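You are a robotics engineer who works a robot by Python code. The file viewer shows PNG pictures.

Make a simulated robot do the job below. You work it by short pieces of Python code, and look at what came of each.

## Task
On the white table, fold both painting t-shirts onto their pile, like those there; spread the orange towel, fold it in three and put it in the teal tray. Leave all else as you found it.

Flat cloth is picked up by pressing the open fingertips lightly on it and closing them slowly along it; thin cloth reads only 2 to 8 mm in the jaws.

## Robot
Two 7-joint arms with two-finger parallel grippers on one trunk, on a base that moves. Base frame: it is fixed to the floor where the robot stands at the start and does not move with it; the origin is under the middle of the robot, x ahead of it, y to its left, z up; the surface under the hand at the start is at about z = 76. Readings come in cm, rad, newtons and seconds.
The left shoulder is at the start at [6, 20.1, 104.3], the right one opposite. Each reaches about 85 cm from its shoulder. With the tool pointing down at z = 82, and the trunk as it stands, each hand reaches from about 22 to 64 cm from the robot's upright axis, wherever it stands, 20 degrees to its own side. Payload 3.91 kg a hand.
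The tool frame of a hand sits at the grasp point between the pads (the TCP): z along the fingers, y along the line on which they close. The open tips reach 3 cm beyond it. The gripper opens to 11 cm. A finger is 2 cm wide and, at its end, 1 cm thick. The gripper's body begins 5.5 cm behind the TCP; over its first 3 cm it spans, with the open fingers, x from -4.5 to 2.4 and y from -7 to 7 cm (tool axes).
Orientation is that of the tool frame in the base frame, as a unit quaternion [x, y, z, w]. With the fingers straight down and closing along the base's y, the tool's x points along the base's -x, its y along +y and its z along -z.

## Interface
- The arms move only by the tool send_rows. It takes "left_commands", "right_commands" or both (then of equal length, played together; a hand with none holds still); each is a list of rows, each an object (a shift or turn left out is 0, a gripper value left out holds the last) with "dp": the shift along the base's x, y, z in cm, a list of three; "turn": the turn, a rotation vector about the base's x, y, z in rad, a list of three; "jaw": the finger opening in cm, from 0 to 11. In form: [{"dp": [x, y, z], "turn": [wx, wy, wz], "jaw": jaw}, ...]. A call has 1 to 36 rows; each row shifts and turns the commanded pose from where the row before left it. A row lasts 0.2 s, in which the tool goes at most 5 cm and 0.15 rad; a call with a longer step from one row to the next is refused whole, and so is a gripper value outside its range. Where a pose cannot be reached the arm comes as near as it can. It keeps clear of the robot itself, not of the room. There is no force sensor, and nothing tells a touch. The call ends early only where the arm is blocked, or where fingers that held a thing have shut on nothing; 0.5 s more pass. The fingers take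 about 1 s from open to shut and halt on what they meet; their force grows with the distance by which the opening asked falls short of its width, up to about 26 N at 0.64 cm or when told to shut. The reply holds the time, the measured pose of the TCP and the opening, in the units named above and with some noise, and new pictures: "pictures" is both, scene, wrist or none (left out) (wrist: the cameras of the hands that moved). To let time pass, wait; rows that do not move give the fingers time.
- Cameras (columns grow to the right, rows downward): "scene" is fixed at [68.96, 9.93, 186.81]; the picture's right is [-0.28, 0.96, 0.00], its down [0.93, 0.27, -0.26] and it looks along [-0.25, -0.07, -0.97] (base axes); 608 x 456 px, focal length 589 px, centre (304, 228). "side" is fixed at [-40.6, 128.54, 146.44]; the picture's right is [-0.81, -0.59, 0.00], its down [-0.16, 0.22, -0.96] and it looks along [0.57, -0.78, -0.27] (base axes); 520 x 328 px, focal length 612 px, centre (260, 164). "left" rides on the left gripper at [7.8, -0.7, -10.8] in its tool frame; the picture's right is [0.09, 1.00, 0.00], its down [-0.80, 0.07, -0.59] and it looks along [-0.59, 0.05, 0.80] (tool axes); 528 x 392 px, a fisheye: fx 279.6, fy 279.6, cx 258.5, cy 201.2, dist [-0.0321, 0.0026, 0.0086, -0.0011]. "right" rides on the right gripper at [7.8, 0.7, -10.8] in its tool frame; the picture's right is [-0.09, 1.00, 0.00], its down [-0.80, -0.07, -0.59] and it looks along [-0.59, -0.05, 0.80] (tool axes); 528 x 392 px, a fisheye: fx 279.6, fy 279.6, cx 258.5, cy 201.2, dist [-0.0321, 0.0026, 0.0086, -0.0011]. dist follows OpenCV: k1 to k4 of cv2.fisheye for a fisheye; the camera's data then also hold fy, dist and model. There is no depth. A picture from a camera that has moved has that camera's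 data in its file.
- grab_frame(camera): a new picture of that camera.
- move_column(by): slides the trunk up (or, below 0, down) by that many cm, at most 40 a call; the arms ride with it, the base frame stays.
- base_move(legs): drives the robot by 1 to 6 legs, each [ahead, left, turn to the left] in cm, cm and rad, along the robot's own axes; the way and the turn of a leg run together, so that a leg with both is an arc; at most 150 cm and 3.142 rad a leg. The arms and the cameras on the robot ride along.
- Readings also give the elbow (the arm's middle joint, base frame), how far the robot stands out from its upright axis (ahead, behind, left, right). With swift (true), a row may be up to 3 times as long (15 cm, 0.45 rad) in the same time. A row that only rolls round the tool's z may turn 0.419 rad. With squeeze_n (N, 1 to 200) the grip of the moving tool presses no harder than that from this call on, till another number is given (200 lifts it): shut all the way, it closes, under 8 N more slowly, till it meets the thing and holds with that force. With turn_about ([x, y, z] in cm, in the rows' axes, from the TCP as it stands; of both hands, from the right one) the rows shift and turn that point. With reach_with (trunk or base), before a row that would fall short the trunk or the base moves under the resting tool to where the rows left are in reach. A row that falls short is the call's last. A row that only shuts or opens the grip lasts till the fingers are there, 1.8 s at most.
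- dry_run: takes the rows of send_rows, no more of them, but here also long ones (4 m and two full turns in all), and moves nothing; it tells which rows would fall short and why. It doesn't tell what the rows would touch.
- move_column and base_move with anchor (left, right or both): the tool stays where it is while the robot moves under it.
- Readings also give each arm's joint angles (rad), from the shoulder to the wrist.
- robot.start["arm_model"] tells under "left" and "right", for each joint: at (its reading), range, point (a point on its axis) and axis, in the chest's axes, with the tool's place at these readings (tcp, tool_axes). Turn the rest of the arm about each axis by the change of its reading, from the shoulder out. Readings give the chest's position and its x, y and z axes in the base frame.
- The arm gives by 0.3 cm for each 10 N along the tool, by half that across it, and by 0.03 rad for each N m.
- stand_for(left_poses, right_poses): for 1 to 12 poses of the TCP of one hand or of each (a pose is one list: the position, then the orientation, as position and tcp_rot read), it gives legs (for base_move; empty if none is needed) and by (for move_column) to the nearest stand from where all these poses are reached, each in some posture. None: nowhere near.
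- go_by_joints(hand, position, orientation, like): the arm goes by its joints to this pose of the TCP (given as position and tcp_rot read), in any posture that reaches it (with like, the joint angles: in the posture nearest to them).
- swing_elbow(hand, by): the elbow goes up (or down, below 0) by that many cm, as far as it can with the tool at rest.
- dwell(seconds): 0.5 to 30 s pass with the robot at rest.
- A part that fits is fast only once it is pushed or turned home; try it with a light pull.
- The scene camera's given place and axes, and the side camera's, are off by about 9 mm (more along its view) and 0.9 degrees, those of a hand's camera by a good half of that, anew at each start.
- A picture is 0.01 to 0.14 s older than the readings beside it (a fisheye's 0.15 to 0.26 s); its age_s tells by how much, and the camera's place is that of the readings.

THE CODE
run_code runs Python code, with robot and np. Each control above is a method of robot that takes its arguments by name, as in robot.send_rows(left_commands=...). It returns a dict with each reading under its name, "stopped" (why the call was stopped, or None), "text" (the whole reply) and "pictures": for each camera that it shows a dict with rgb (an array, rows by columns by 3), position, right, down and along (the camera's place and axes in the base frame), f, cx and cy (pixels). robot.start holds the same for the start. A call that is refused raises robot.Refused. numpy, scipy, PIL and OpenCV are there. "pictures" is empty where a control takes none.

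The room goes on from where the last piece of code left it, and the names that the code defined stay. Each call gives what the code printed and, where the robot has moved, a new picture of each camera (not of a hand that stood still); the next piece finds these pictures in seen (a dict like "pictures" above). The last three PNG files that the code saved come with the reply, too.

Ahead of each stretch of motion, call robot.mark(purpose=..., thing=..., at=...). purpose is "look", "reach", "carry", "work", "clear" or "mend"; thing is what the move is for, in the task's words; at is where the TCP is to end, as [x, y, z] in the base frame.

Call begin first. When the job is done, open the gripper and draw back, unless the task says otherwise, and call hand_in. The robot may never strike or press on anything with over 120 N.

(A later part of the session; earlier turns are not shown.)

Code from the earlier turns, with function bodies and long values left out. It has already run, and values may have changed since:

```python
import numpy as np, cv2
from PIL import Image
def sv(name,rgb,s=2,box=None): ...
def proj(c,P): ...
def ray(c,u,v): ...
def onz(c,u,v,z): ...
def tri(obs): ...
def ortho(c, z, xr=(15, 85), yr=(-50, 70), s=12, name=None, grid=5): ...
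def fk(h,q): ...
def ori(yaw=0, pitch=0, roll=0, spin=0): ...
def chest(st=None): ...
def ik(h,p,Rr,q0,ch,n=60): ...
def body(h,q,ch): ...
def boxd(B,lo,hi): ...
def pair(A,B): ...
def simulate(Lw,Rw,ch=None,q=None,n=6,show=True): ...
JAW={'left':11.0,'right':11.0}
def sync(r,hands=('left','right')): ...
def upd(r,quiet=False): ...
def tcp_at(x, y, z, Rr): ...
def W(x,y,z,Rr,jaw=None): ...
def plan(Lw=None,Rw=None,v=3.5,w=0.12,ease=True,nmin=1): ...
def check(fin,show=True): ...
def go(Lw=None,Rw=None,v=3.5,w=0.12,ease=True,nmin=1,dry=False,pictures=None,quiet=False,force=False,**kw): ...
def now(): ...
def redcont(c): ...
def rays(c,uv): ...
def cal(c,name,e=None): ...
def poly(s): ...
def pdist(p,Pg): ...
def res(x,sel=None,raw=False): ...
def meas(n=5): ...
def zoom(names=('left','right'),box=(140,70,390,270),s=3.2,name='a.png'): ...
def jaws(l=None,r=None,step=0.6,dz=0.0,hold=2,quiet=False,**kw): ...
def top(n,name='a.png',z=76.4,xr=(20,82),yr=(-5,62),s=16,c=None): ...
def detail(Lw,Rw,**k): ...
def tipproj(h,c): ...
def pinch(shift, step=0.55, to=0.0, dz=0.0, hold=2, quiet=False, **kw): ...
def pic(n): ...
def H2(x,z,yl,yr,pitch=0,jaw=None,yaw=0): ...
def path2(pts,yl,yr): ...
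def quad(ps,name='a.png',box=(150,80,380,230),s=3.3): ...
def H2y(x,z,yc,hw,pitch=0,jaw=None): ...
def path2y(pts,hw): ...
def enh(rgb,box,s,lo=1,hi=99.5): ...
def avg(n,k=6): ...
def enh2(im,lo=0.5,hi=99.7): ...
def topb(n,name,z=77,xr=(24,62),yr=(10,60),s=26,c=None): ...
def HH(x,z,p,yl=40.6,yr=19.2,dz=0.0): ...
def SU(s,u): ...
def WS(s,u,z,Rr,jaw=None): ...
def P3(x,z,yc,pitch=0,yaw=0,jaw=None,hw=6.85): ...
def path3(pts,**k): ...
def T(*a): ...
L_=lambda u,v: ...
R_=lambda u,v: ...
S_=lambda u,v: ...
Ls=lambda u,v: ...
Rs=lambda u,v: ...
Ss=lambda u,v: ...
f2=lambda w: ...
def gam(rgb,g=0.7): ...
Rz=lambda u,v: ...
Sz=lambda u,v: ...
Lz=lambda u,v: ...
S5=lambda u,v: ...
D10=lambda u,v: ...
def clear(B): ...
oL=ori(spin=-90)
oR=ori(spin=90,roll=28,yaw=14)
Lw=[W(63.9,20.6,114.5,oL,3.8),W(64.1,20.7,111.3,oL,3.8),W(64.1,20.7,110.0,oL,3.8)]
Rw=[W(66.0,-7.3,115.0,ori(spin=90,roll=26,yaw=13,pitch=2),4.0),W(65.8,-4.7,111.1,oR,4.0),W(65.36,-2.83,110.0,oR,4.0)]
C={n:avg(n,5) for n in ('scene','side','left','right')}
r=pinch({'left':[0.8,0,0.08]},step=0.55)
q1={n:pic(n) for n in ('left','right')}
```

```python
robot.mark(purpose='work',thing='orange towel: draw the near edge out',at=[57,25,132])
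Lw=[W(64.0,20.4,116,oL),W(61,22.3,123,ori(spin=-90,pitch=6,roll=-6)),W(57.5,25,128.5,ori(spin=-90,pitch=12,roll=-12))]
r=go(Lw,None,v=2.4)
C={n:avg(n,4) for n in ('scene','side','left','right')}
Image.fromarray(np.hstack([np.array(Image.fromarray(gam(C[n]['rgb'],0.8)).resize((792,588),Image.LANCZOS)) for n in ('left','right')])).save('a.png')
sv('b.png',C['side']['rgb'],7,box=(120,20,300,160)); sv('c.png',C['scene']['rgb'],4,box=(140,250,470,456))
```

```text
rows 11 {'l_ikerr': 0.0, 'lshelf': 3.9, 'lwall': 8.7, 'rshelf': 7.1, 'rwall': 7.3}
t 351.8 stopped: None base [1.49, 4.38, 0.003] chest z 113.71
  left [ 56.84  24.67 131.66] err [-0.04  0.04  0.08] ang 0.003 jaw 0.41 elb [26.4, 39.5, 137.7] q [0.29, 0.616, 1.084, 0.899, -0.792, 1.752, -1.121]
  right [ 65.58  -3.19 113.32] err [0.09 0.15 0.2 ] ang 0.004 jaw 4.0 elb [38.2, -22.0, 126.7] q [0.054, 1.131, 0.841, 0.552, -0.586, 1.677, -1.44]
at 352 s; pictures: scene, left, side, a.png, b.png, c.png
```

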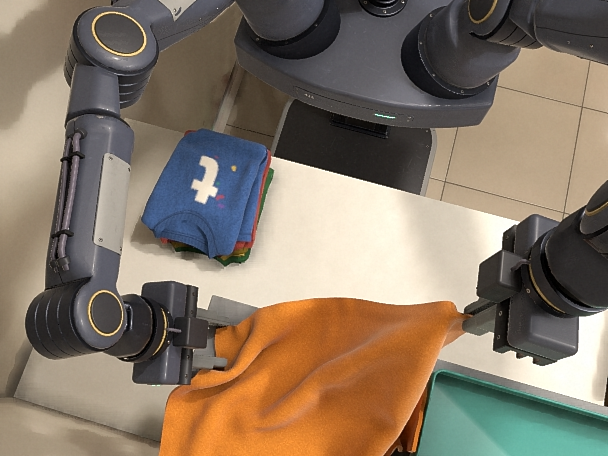

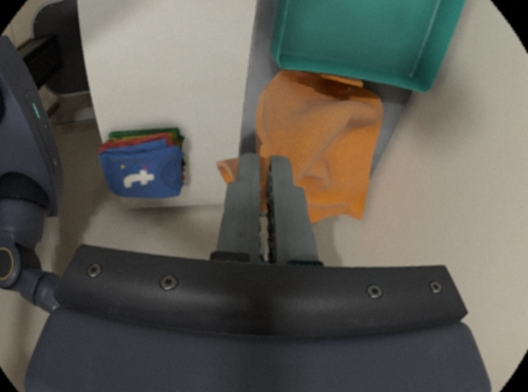

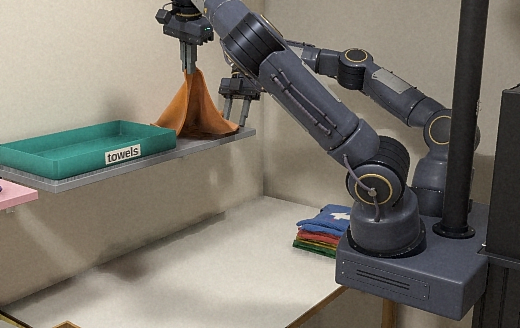

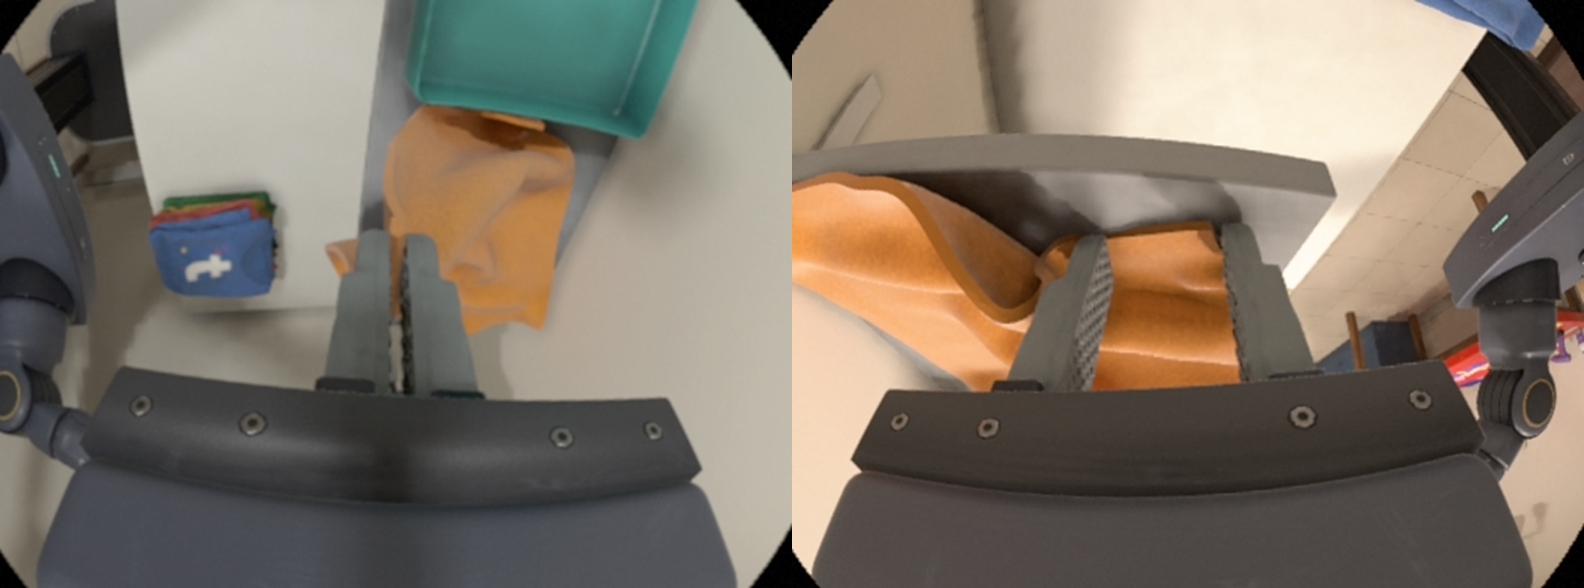

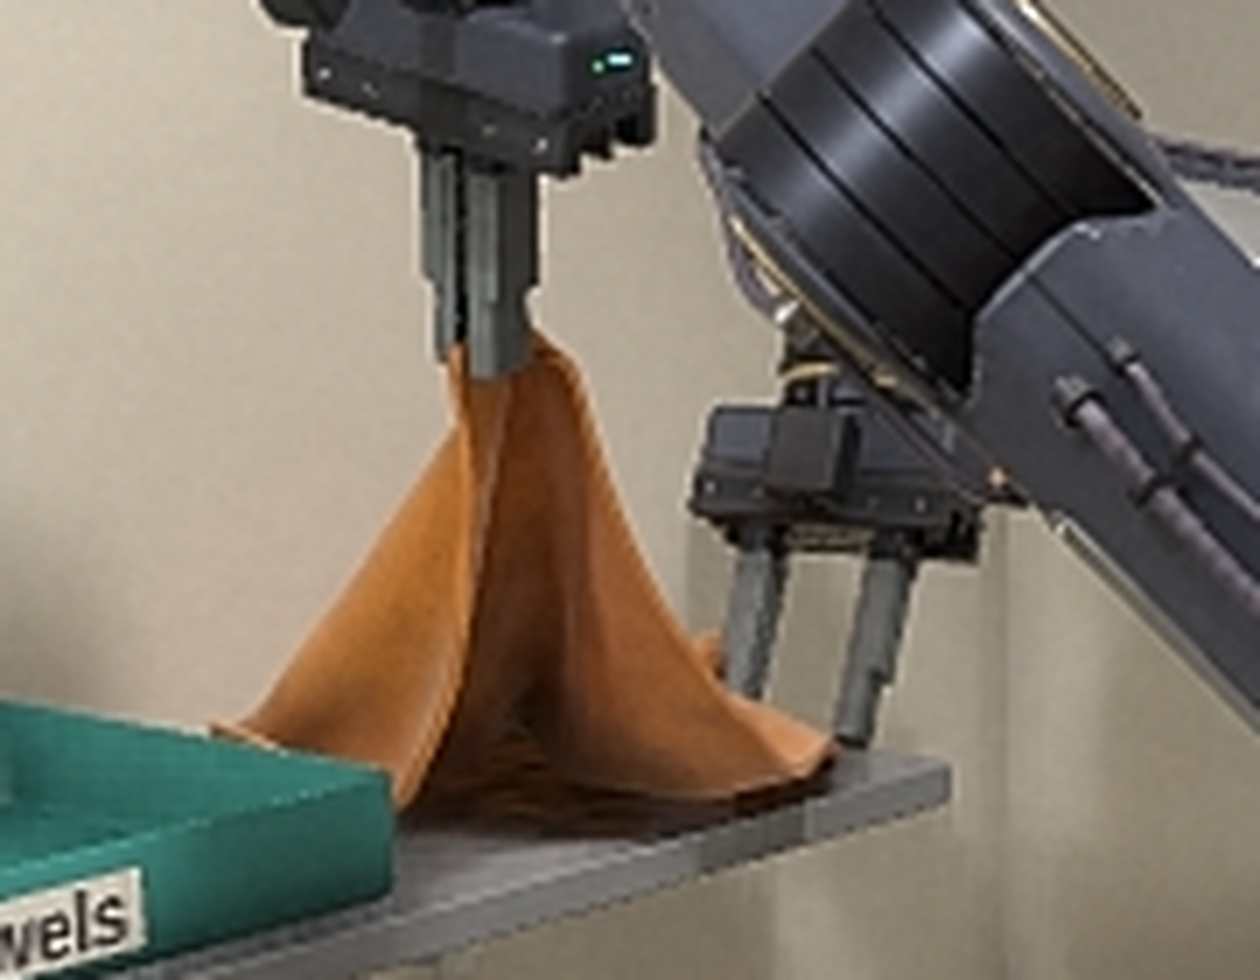

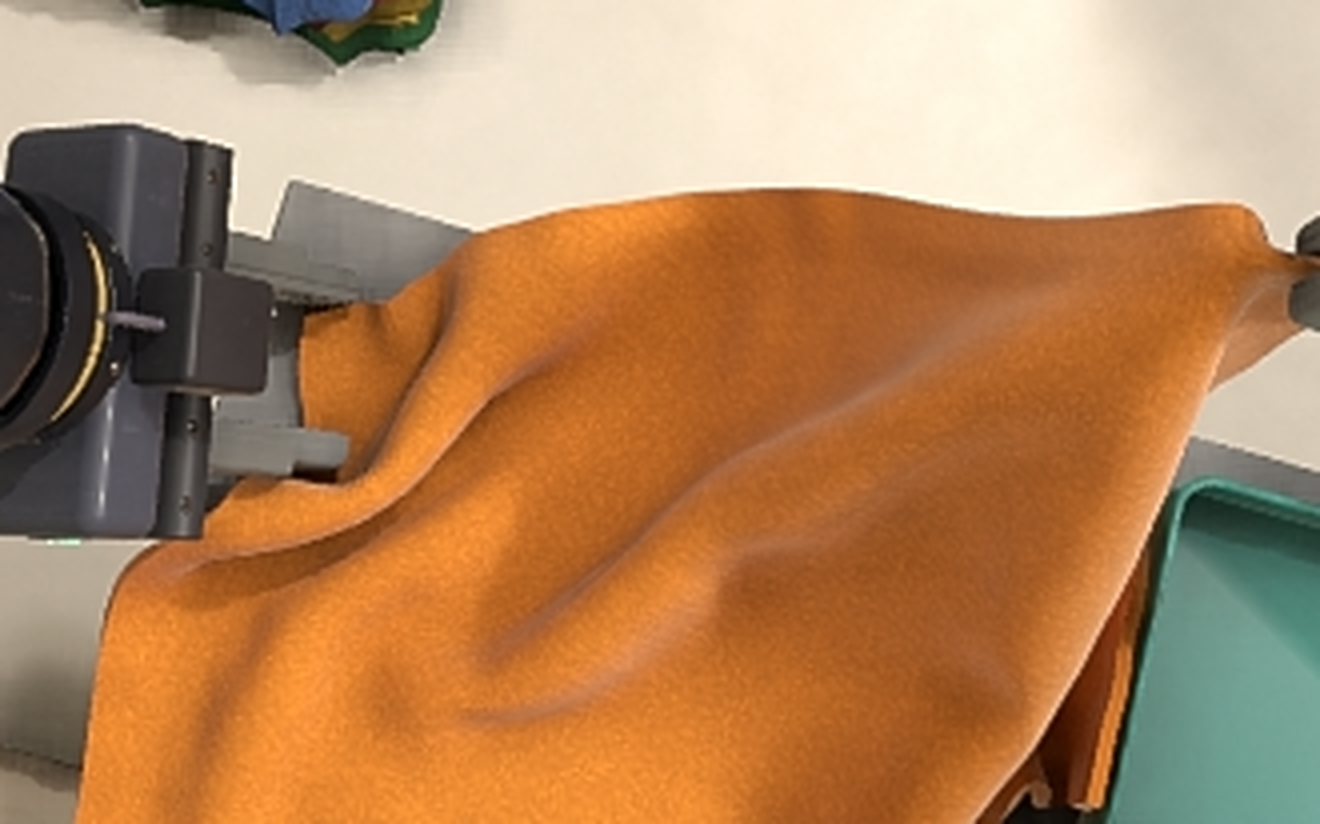

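```python
robot.mark(purpose='reach',thing='orange towel, right corner',at=[66,-2.3,113.2])
oR2=ori(spin=90,roll=12,yaw=12)
r=go(None,[W(66.0,-2.75,110.05,oR2,0.0)],ease=False,nmin=8)
r=jaws(None,0.0,hold=1)
q1={n:pic(n) for n in ('left','right')}
quad([q1],'a.png',box=(130,60,400,260),s=2.9)
```

```text
rows 8 {'r_ikerr': 0.0, 'rshelf': 6.9, 'rwall': 7.3}
t 354.4 stopped: None base [1.49, 4.38, 0.003] chest z 113.71
  left [ 56.86  24.67 131.62] err [-0.02  0.04  0.04] ang 0.006 jaw 0.41 elb [26.4, 39.5, 137.7] q [0.29, 0.618, 1.082, 0.899, -0.792, 1.752, -1.121]
  right [ 65.96  -2.24 113.39] err [0.03 0.16 0.2 ] ang 0.005 jaw 0.76 elb [38.0, -18.1, 128.5] q [-0.086, 1.119, 0.7, 0.532, -0.738, 1.691, -1.363]
t 354.8 stopped: None base [1.49, 4.38, 0.003] chest z 113.71
  left [ 56.86  24.67 131.62] err [-0.02  0.04  0.04] ang 0.006 jaw 0.41 elb [26.4, 39.5, 137.7] q [0.29, 0.618, 1.082, 0.899, -0.792, 1.752, -1.121]
  right [ 65.96  -2.24 113.39] err [0.03 0.16 0.2 ] ang 0.003 jaw 0.76 elb [38.0, -18.1, 128.5] q [-0.086, 1.119, 0.7, 0.532, -0.738, 1.691, -1.363]
at 355 s; pictures: scene, right, side, a.png
```

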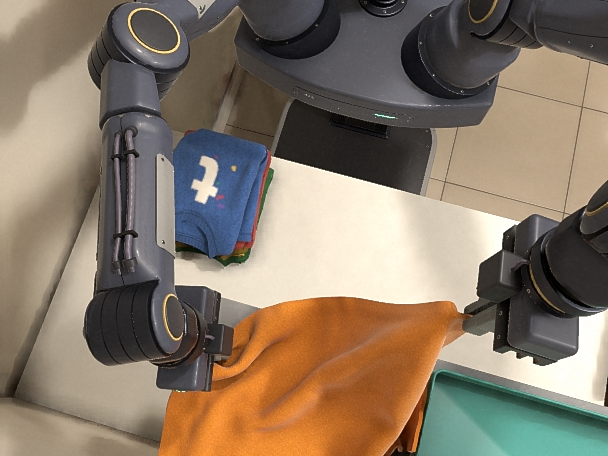

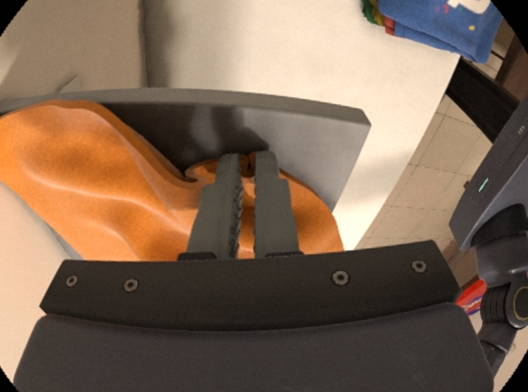

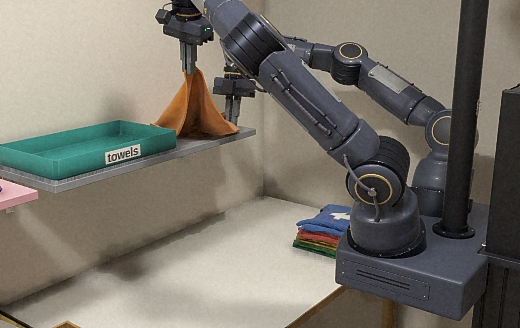

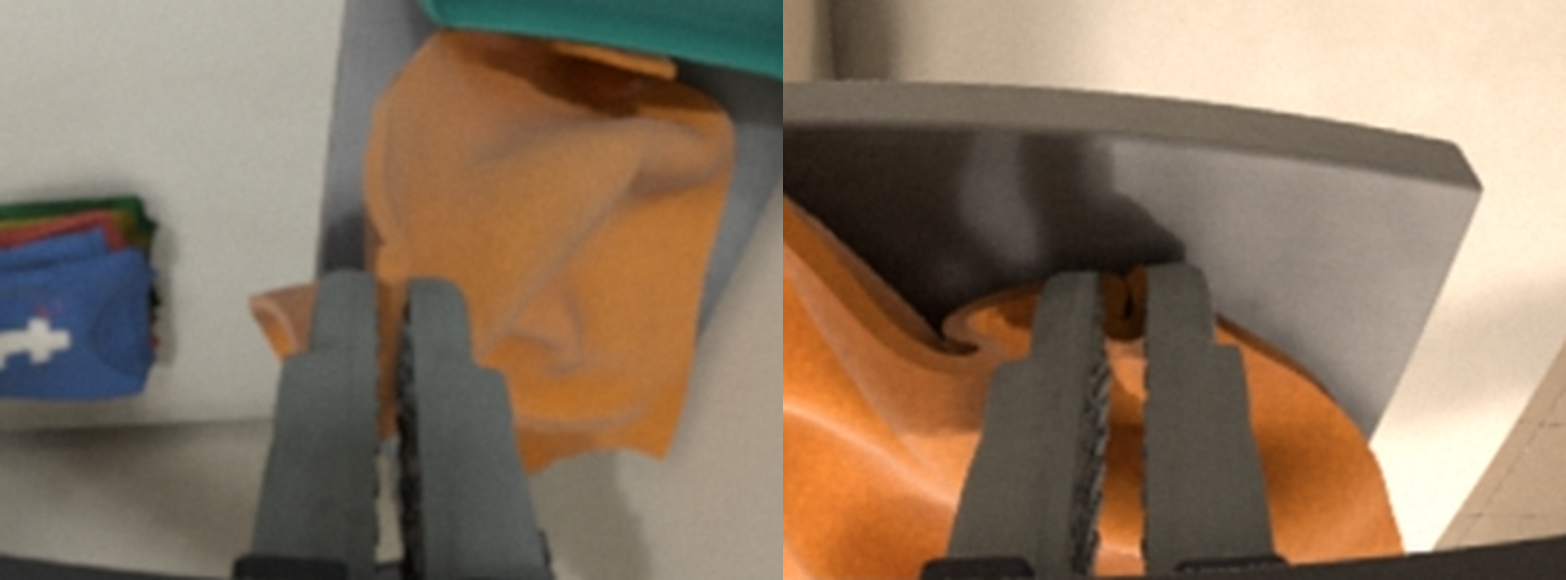

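```python
def TL(x,y,z,pitch=0,roll=0,yaw=0,jaw=None): return W(x,y,z,ori(spin=-90,pitch=pitch,roll=-roll,yaw=yaw),jaw)   # roll + = fingers point inward
def TR(x,y,z,pitch=0,roll=0,yaw=0,jaw=None): return W(x,y,z,ori(spin=90,pitch=pitch,roll=roll,yaw=yaw),jaw)
Lw=[TL(57,25.5,130,14,12),TL(52,25.5,131.5,18,12),TL(42,24.5,126,18,12)]
Rw=[TR(63.5,-4.5,119,8,12,8),TR(54,-10,129.5,18,12,2),TR(42,-13,126,18,12)]
go(Lw,Rw,v=3.0,dry=True)
```

```text
rows 15 {'l_ikerr': 0.0, 'r_ikerr': 0.0, 'rshelf': 8.8, 'rwall': 7.7}
dry: every row is in reach
at 355 s; pictures: scene, side
```

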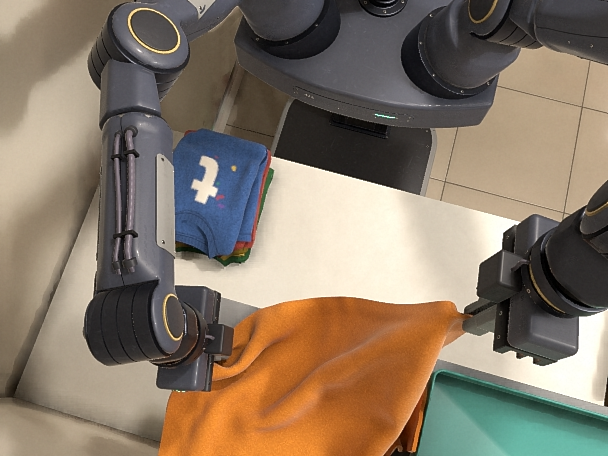

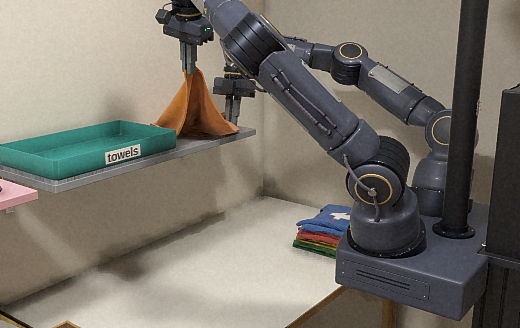

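```python
robot.mark(purpose='carry',thing='orange towel, from the shelf to the table',at=[41,24.2,129])
r=go(Lw,Rw,v=3.0)
C={n:avg(n,4) for n in ('scene','side','left','right')}
Image.fromarray(np.hstack([np.array(Image.fromarray(gam(C[n]['rgb'],0.8)).resize((792,588),Image.LANCZOS)) for n in ('left','right')])).save('a.png')
sv('b.png',C['side']['rgb'],4,box=(170,0,450,250)); sv('c.png',C['scene']['rgb'],2)
```

```text
rows 15 {'l_ikerr': 0.0, 'r_ikerr': 0.0, 'rshelf': 8.8, 'rwall': 7.7}
t 358.3 stopped: None base [1.49, 4.38, 0.003] chest z 113.75
  left [ 40.99  24.1  129.02] err [-0.08 -0.02  0.02] ang 0.004 jaw 0.41 elb [3.5, 29.8, 146.9] q [1.009, -0.236, 1.082, 1.665, 0.047, 1.286, -1.51]
  right [ 41.04 -12.48 129.06] err [-0.03  0.14  0.06] ang 0.005 jaw 0.73 elb [4.7, -25.4, 145.9] q [0.518, -0.101, 0.82, 1.672, -0.159, 1.278, -1.262]
at 359 s; pictures: scene, right, left, side, a.png, b.png, c.png
```

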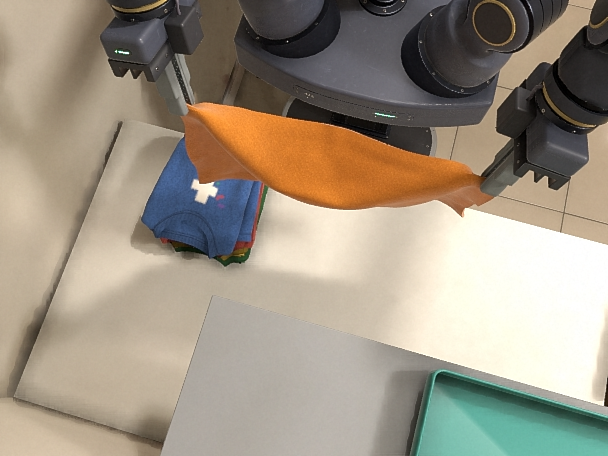

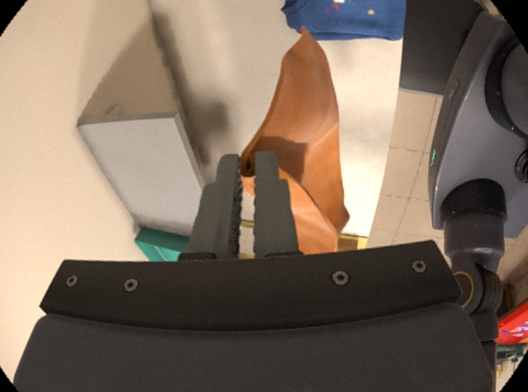

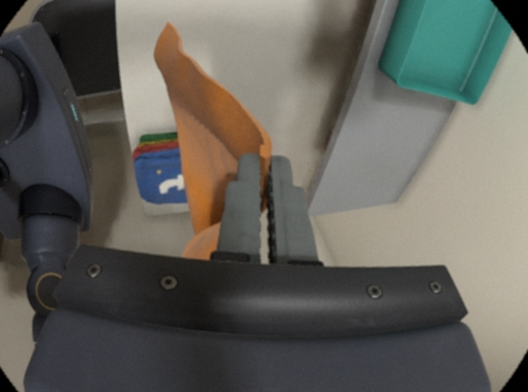

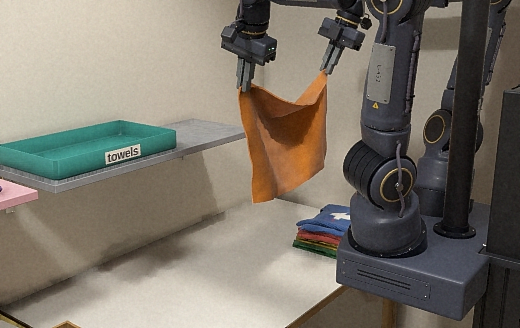

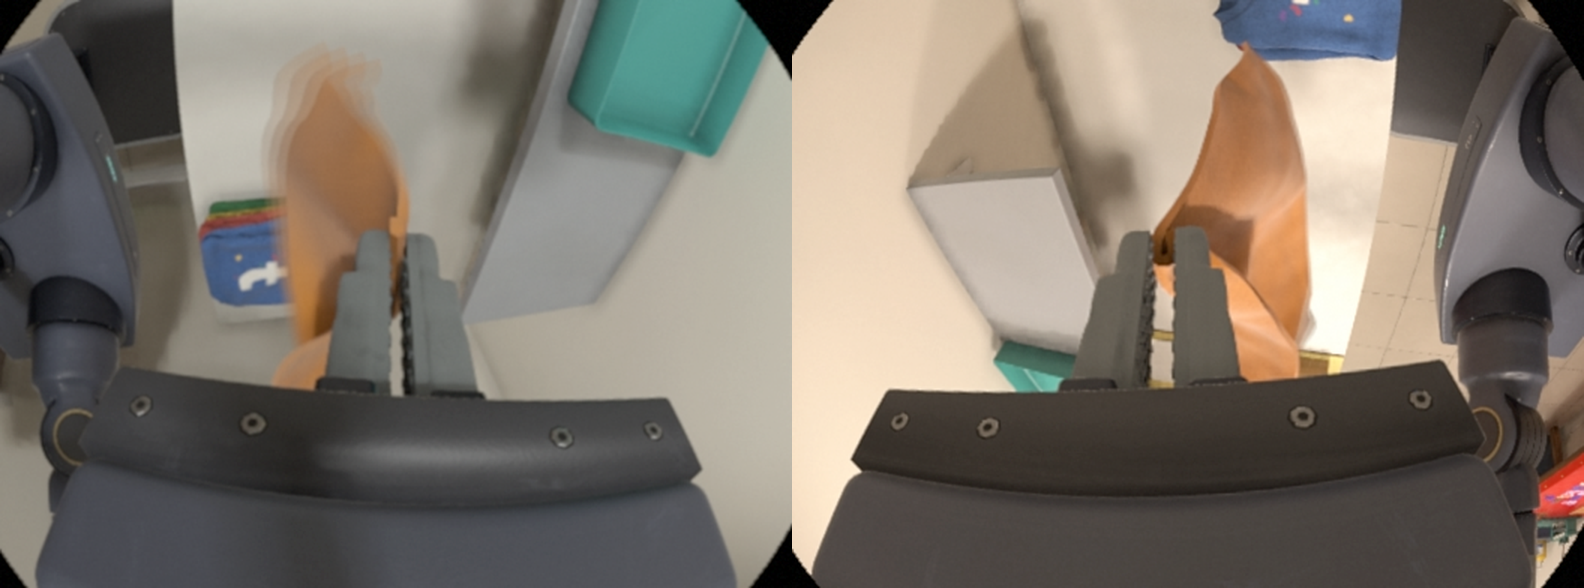

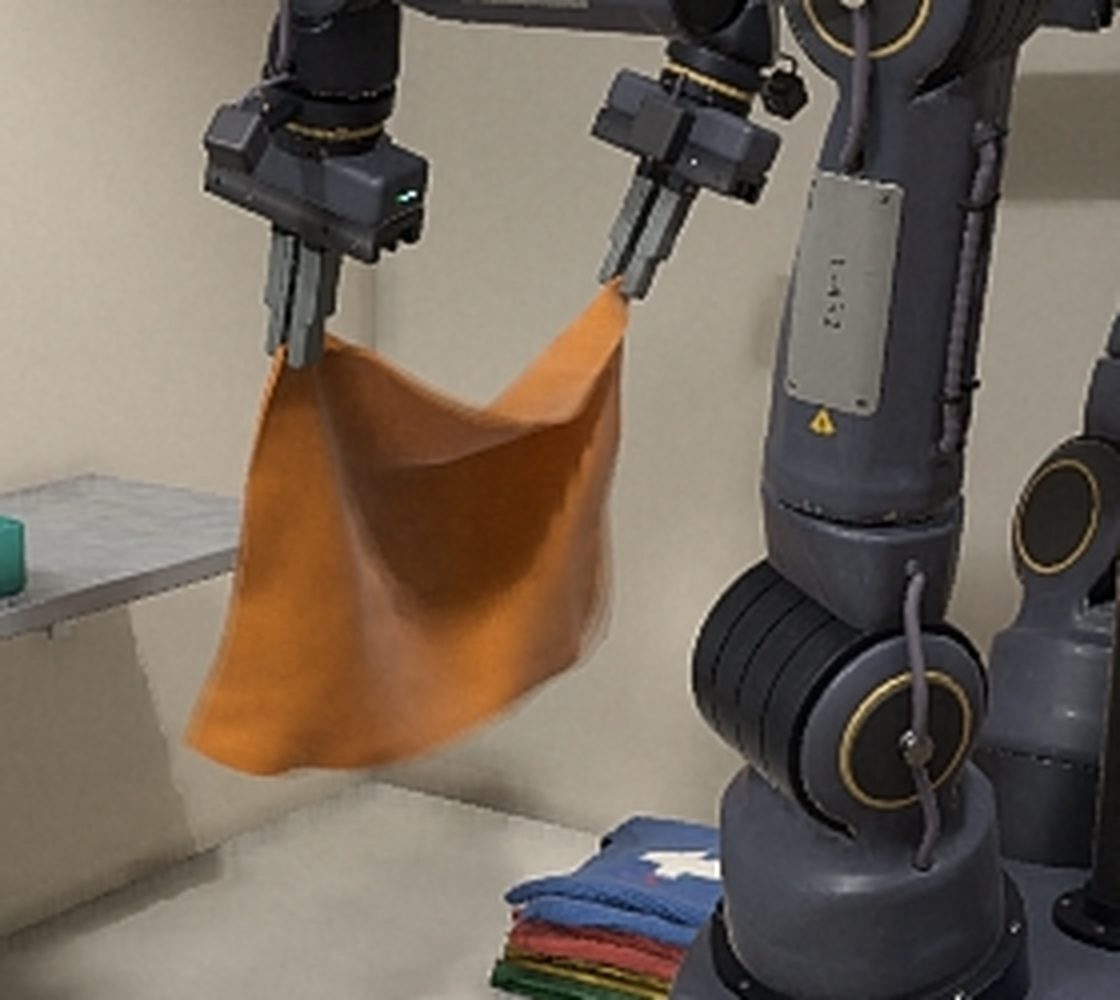

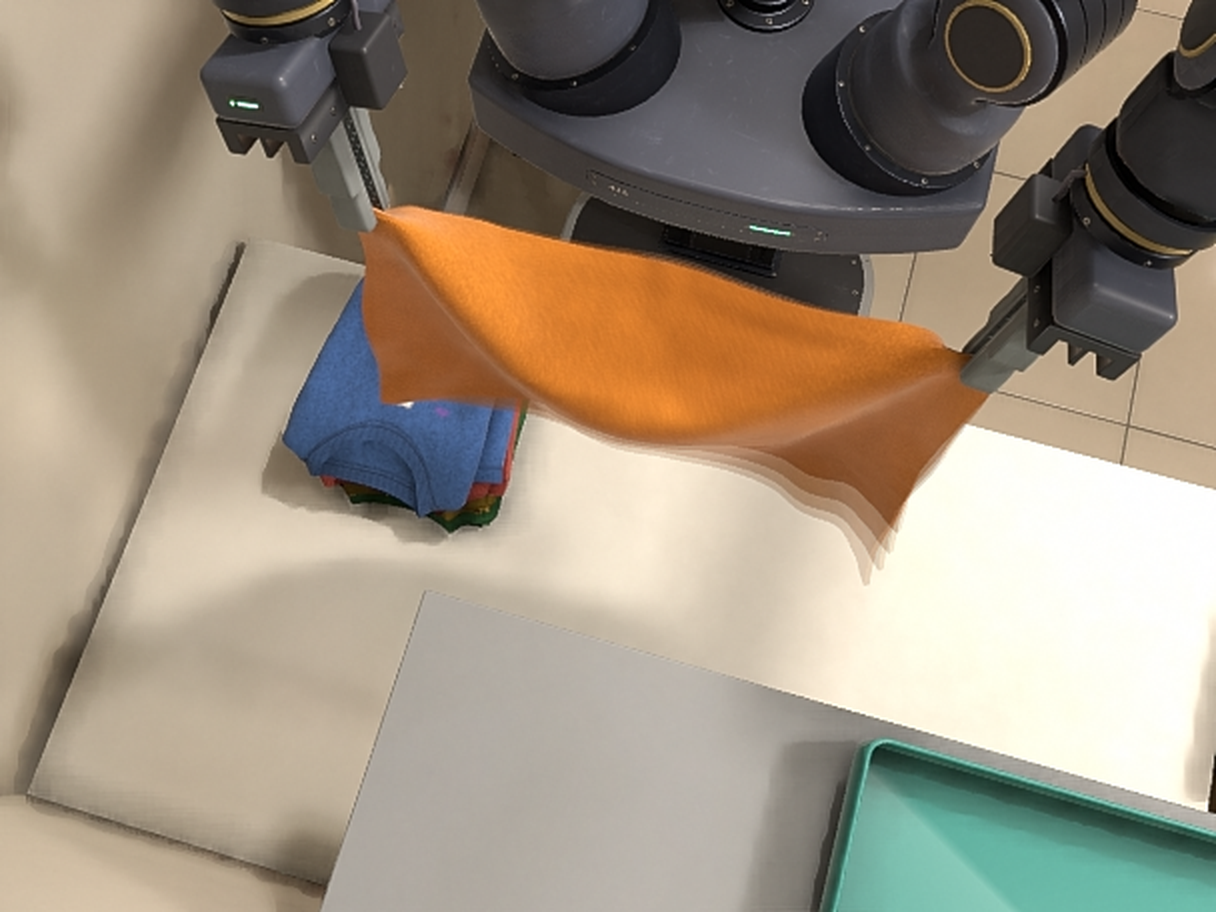

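```python
C={n:avg(n,4) for n in ('scene','side','left','right')}
K={n:cal(C[n],n) for n in C}
sv('b.png',C['side']['rgb'],7,box=(210,50,360,220)); sv('c.png',C['scene']['rgb'],4,box=(160,80,520,240))
Image.fromarray(np.hstack([np.array(Image.fromarray(gam(C[n]['rgb'],0.8)).crop((130,0,400,270)).resize((810,810),Image.LANCZOS)) for n in ('left','right')])).save('a.png')
```

```text
at 363 s; pictures: b.png, c.png, a.png
```

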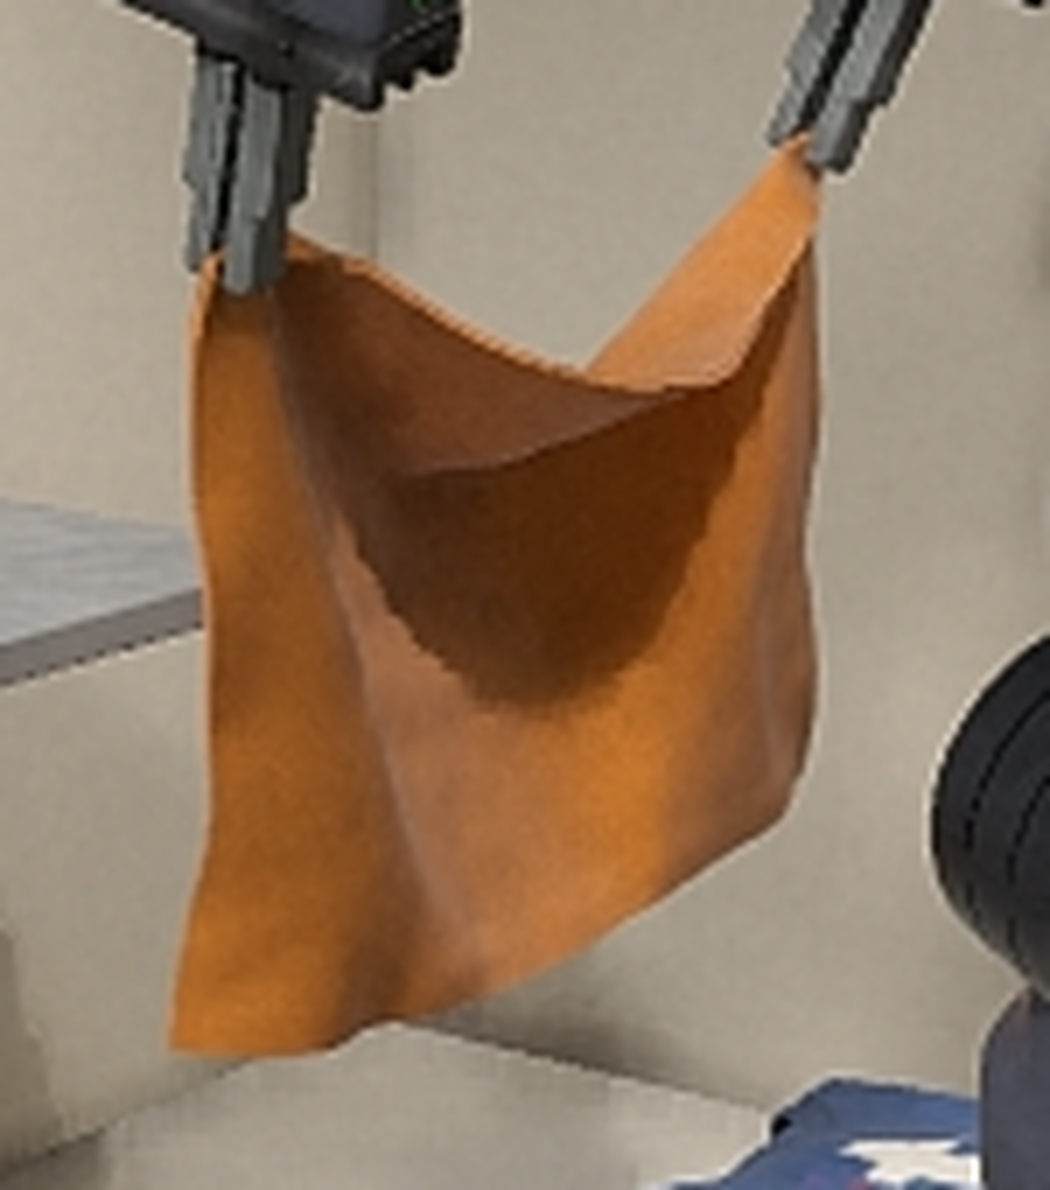

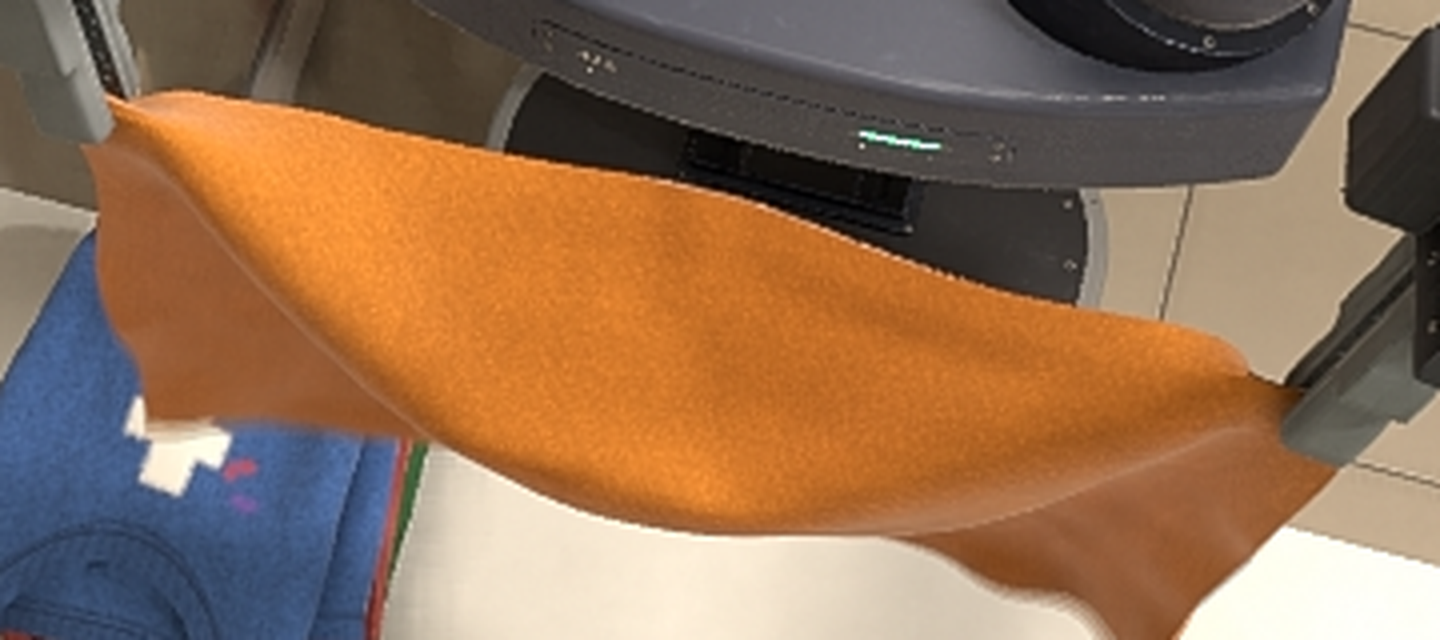

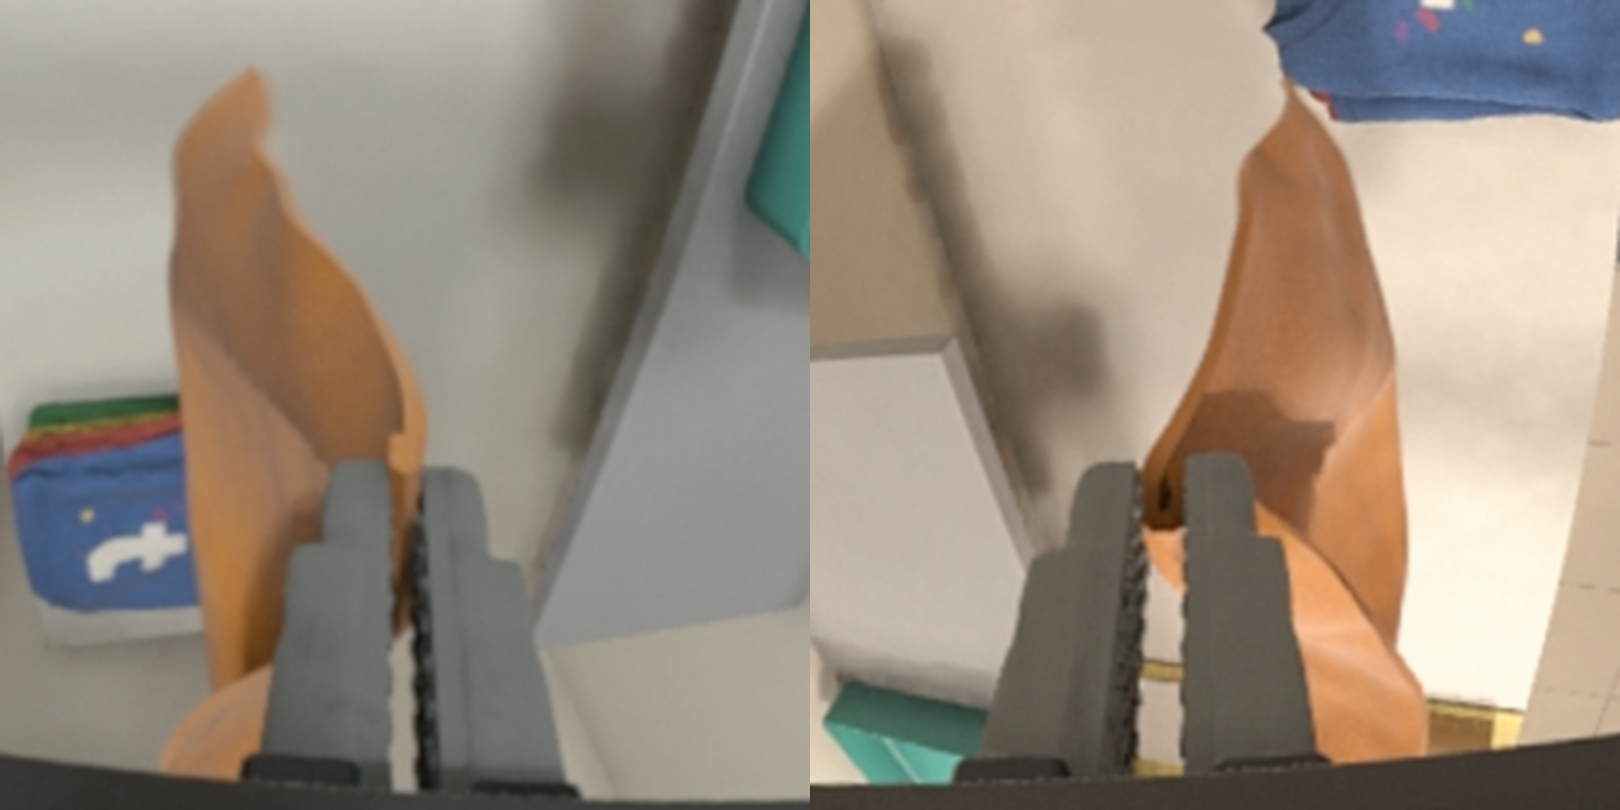

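```python
sc=np.array([(105,97),(130,102),(170,90),(260,103),(400,133),(540,160),(680,182),(770,205),(880,250),(1000,290),(1110,312),(1185,326),(1235,348),(1252,372),(1290,388)])/4+[160,80]
sd=np.array([(812,165),(812,225),(775,290),(740,365),(715,385),(650,390),(590,378),(520,355),(440,315),(370,268),(325,252),(292,235),(250,235)])/7+[210,50]
t=np.linspace(0,len(sd)-1,600); sdd=np.stack([np.interp(t,np.arange(len(sd)),sd[:,i]) for i in range(2)],1)
Pts=[]
for u,v in sc:
    d=ray(K['scene'],u,v); o=K['scene']['position']
    zs=np.linspace(112,129,200); Q=o+np.outer((zs-o[2])/d[2],d); uv=proj(K['side'],Q)
    D=np.linalg.norm(uv[:,None]-sdd[None],axis=2); i,j=np.unravel_index(D.argmin(),D.shape); Pts.append(Q[i]); print(Q[i].round(1),D.min().round(1))
Pts=np.array(Pts); print('len',np.linalg.norm(np.diff(Pts,axis=0),axis=1).sum())
print('bottom L',tri([(K['left'],130+252/3,68/3),(K['side'],210+170/7,50+1050/7)]))
print('bottom R',tri([(K['right'],130+(1288-810)/3,80/3),(K['scene'],160+146/4,80+420/4)]))
```

```text
[ 41.6 -11.9 125.8] 0.1
[ 41.3 -11.4 125.2] 0.1
[ 40.7 -10.4 125.4] 0.1
[ 39.7  -8.1 124. ] 0.0
[ 38.7  -4.2 122.3] 0.1
[ 37.6  -0.2 120.6] 0.1
[ 37.1   4.2 120.6] 0.1
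[ 37.3   7.1 121.1] 0.1
[ 38.4  10.6 122.2] 0.2
[ 39.4  14.2 123.9] 0.0
[ 40.   17.2 125.6] 0.1
[ 40.2  19.2 126.4] 0.1
[ 40.8  20.6 127.1] 0.1
[ 41.5  21.1 127.4] 0.1
[ 41.7  22.1 127.5] 0.1
len 38.33785928684473
bottom L (array([ 42.2 ,  26.39, 101.48]), [array([-1.2,  0.8]), array([-0.8, -0. ])])
bottom R (array([ 44.08, -14.31, 103.16]), [array([1.8, 1.5]), array([-1.7,  0.9])])
at 363 s; pictures: none, as the robot has not moved
```

```python
robot.mark(purpose='carry',thing='orange towel, to the free part of the table',at=[40,45.6,129])
r=robot.base_move(legs=[[-1.0,21.5,0]]); sync(r); upd(r)
print(r['text'][:300])
Lw=[TL(48,46.6,116,24,12),TL(55.0,47.0,104.5,30,12)]
Rw=[TR(48,7.0,116,24,12),TR(55.0,6.2,104.5,30,12)]
go(Lw,Rw,v=3.0,dry=True)
```

```text
t 365.2 stopped: None base [1.12, 26.02, -0.001] chest z 113.76
  left [ 40.16  45.24 129.06] err [0. 0. 0.] ang 0.000 jaw 0.41 elb [2.7, 51.2, 146.9] q [1.009, -0.234, 1.082, 1.662, 0.045, 1.29, -1.508]
  right [ 40.06   8.68 129.07] err [0. 0. 0.] ang 0.000 jaw 0.73 elb [3.7, -4.19, 145.9] q [0.518, -0.099, 0.822, 1.669, -0.161, 1.279, -1.258]
clock: 365.2
left_position: [40.16, 45.24, 129.06]
left_tcp_rot: [0.686, 0.704, 0.036, 0.181]
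left_opening: 0.41
left_joint angles: [1.009, -0.234, 1.082, 1.662, 0.045, 1.29, -1.508]
left_elbow: [2.7, 51.2, 146.9]
right_position: [40.06, 8.68, 129.07]
right_tcp_rot: [-0.683, 0.707, -0.039, 0.182]
ri
rows 11 {'l_ikerr': 0.0, 'lshelf': 4.0, 'r_ikerr': 0.0, 'rshelf': 5.5}
dry: every row is in reach
at 365 s; pictures: scene, right, left, side
```

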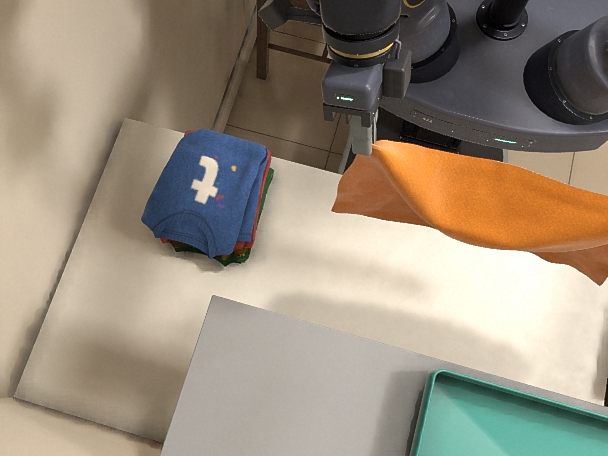

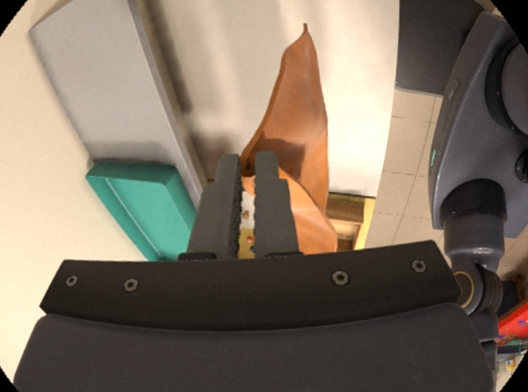

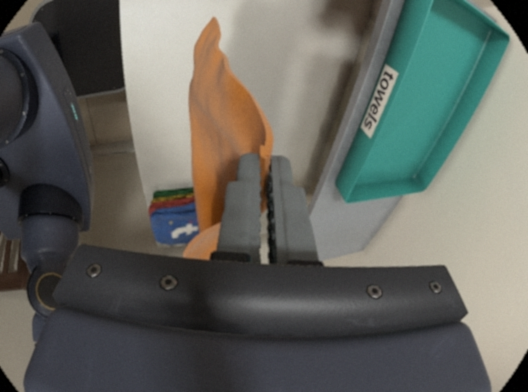

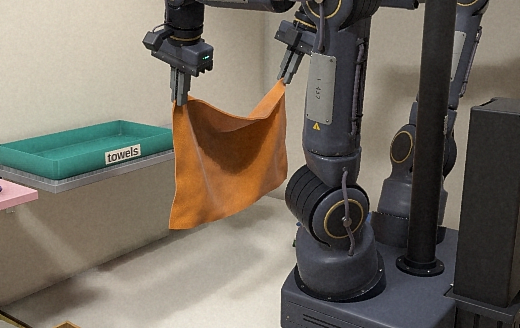

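```python
Ctray={n:avg(n,4) for n in ('left','right','side','scene')}
robot.mark(purpose='work',thing='spread the orange towel',at=[53.5,46.6,107.3])
r=go(Lw,Rw,v=2.8)
C={n:pic(n) for n in ('scene','side','left','right')}
K={n:cal(C[n],n) for n in C}
sv('b.png',C['side']['rgb'],4,box=(60,80,340,328))
Image.fromarray(np.hstack([np.array(Image.fromarray(gam(C[n]['rgb'],0.8)).crop((130,0,400,270)).resize((810,810),Image.LANCZOS)) for n in ('left','right')])).save('a.png')
```

```text
rows 11 {'l_ikerr': 0.0, 'lshelf': 4.0, 'r_ikerr': 0.0, 'rshelf': 5.5}
t 371.7 stopped: None base [1.13, 26.02, -0.001] chest z 113.73
  left [ 53.52  46.58 107.26] err [0.02 0.02 0.01] ang 0.004 jaw 0.41 elb [19.5, 65.8, 138.1] q [0.679, 0.499, 0.862, 1.892, -1.042, 0.59, -0.785]
  right [ 53.55   6.51 107.32] err [ 0.05 -0.13  0.07] ang 0.004 jaw 0.73 elb [19.5, -9.8, 140.8] q [0.394, 0.428, 0.532, 1.887, -0.838, 0.483, -0.895]
at 372 s; pictures: scene, right, left, side, b.png, a.png
```

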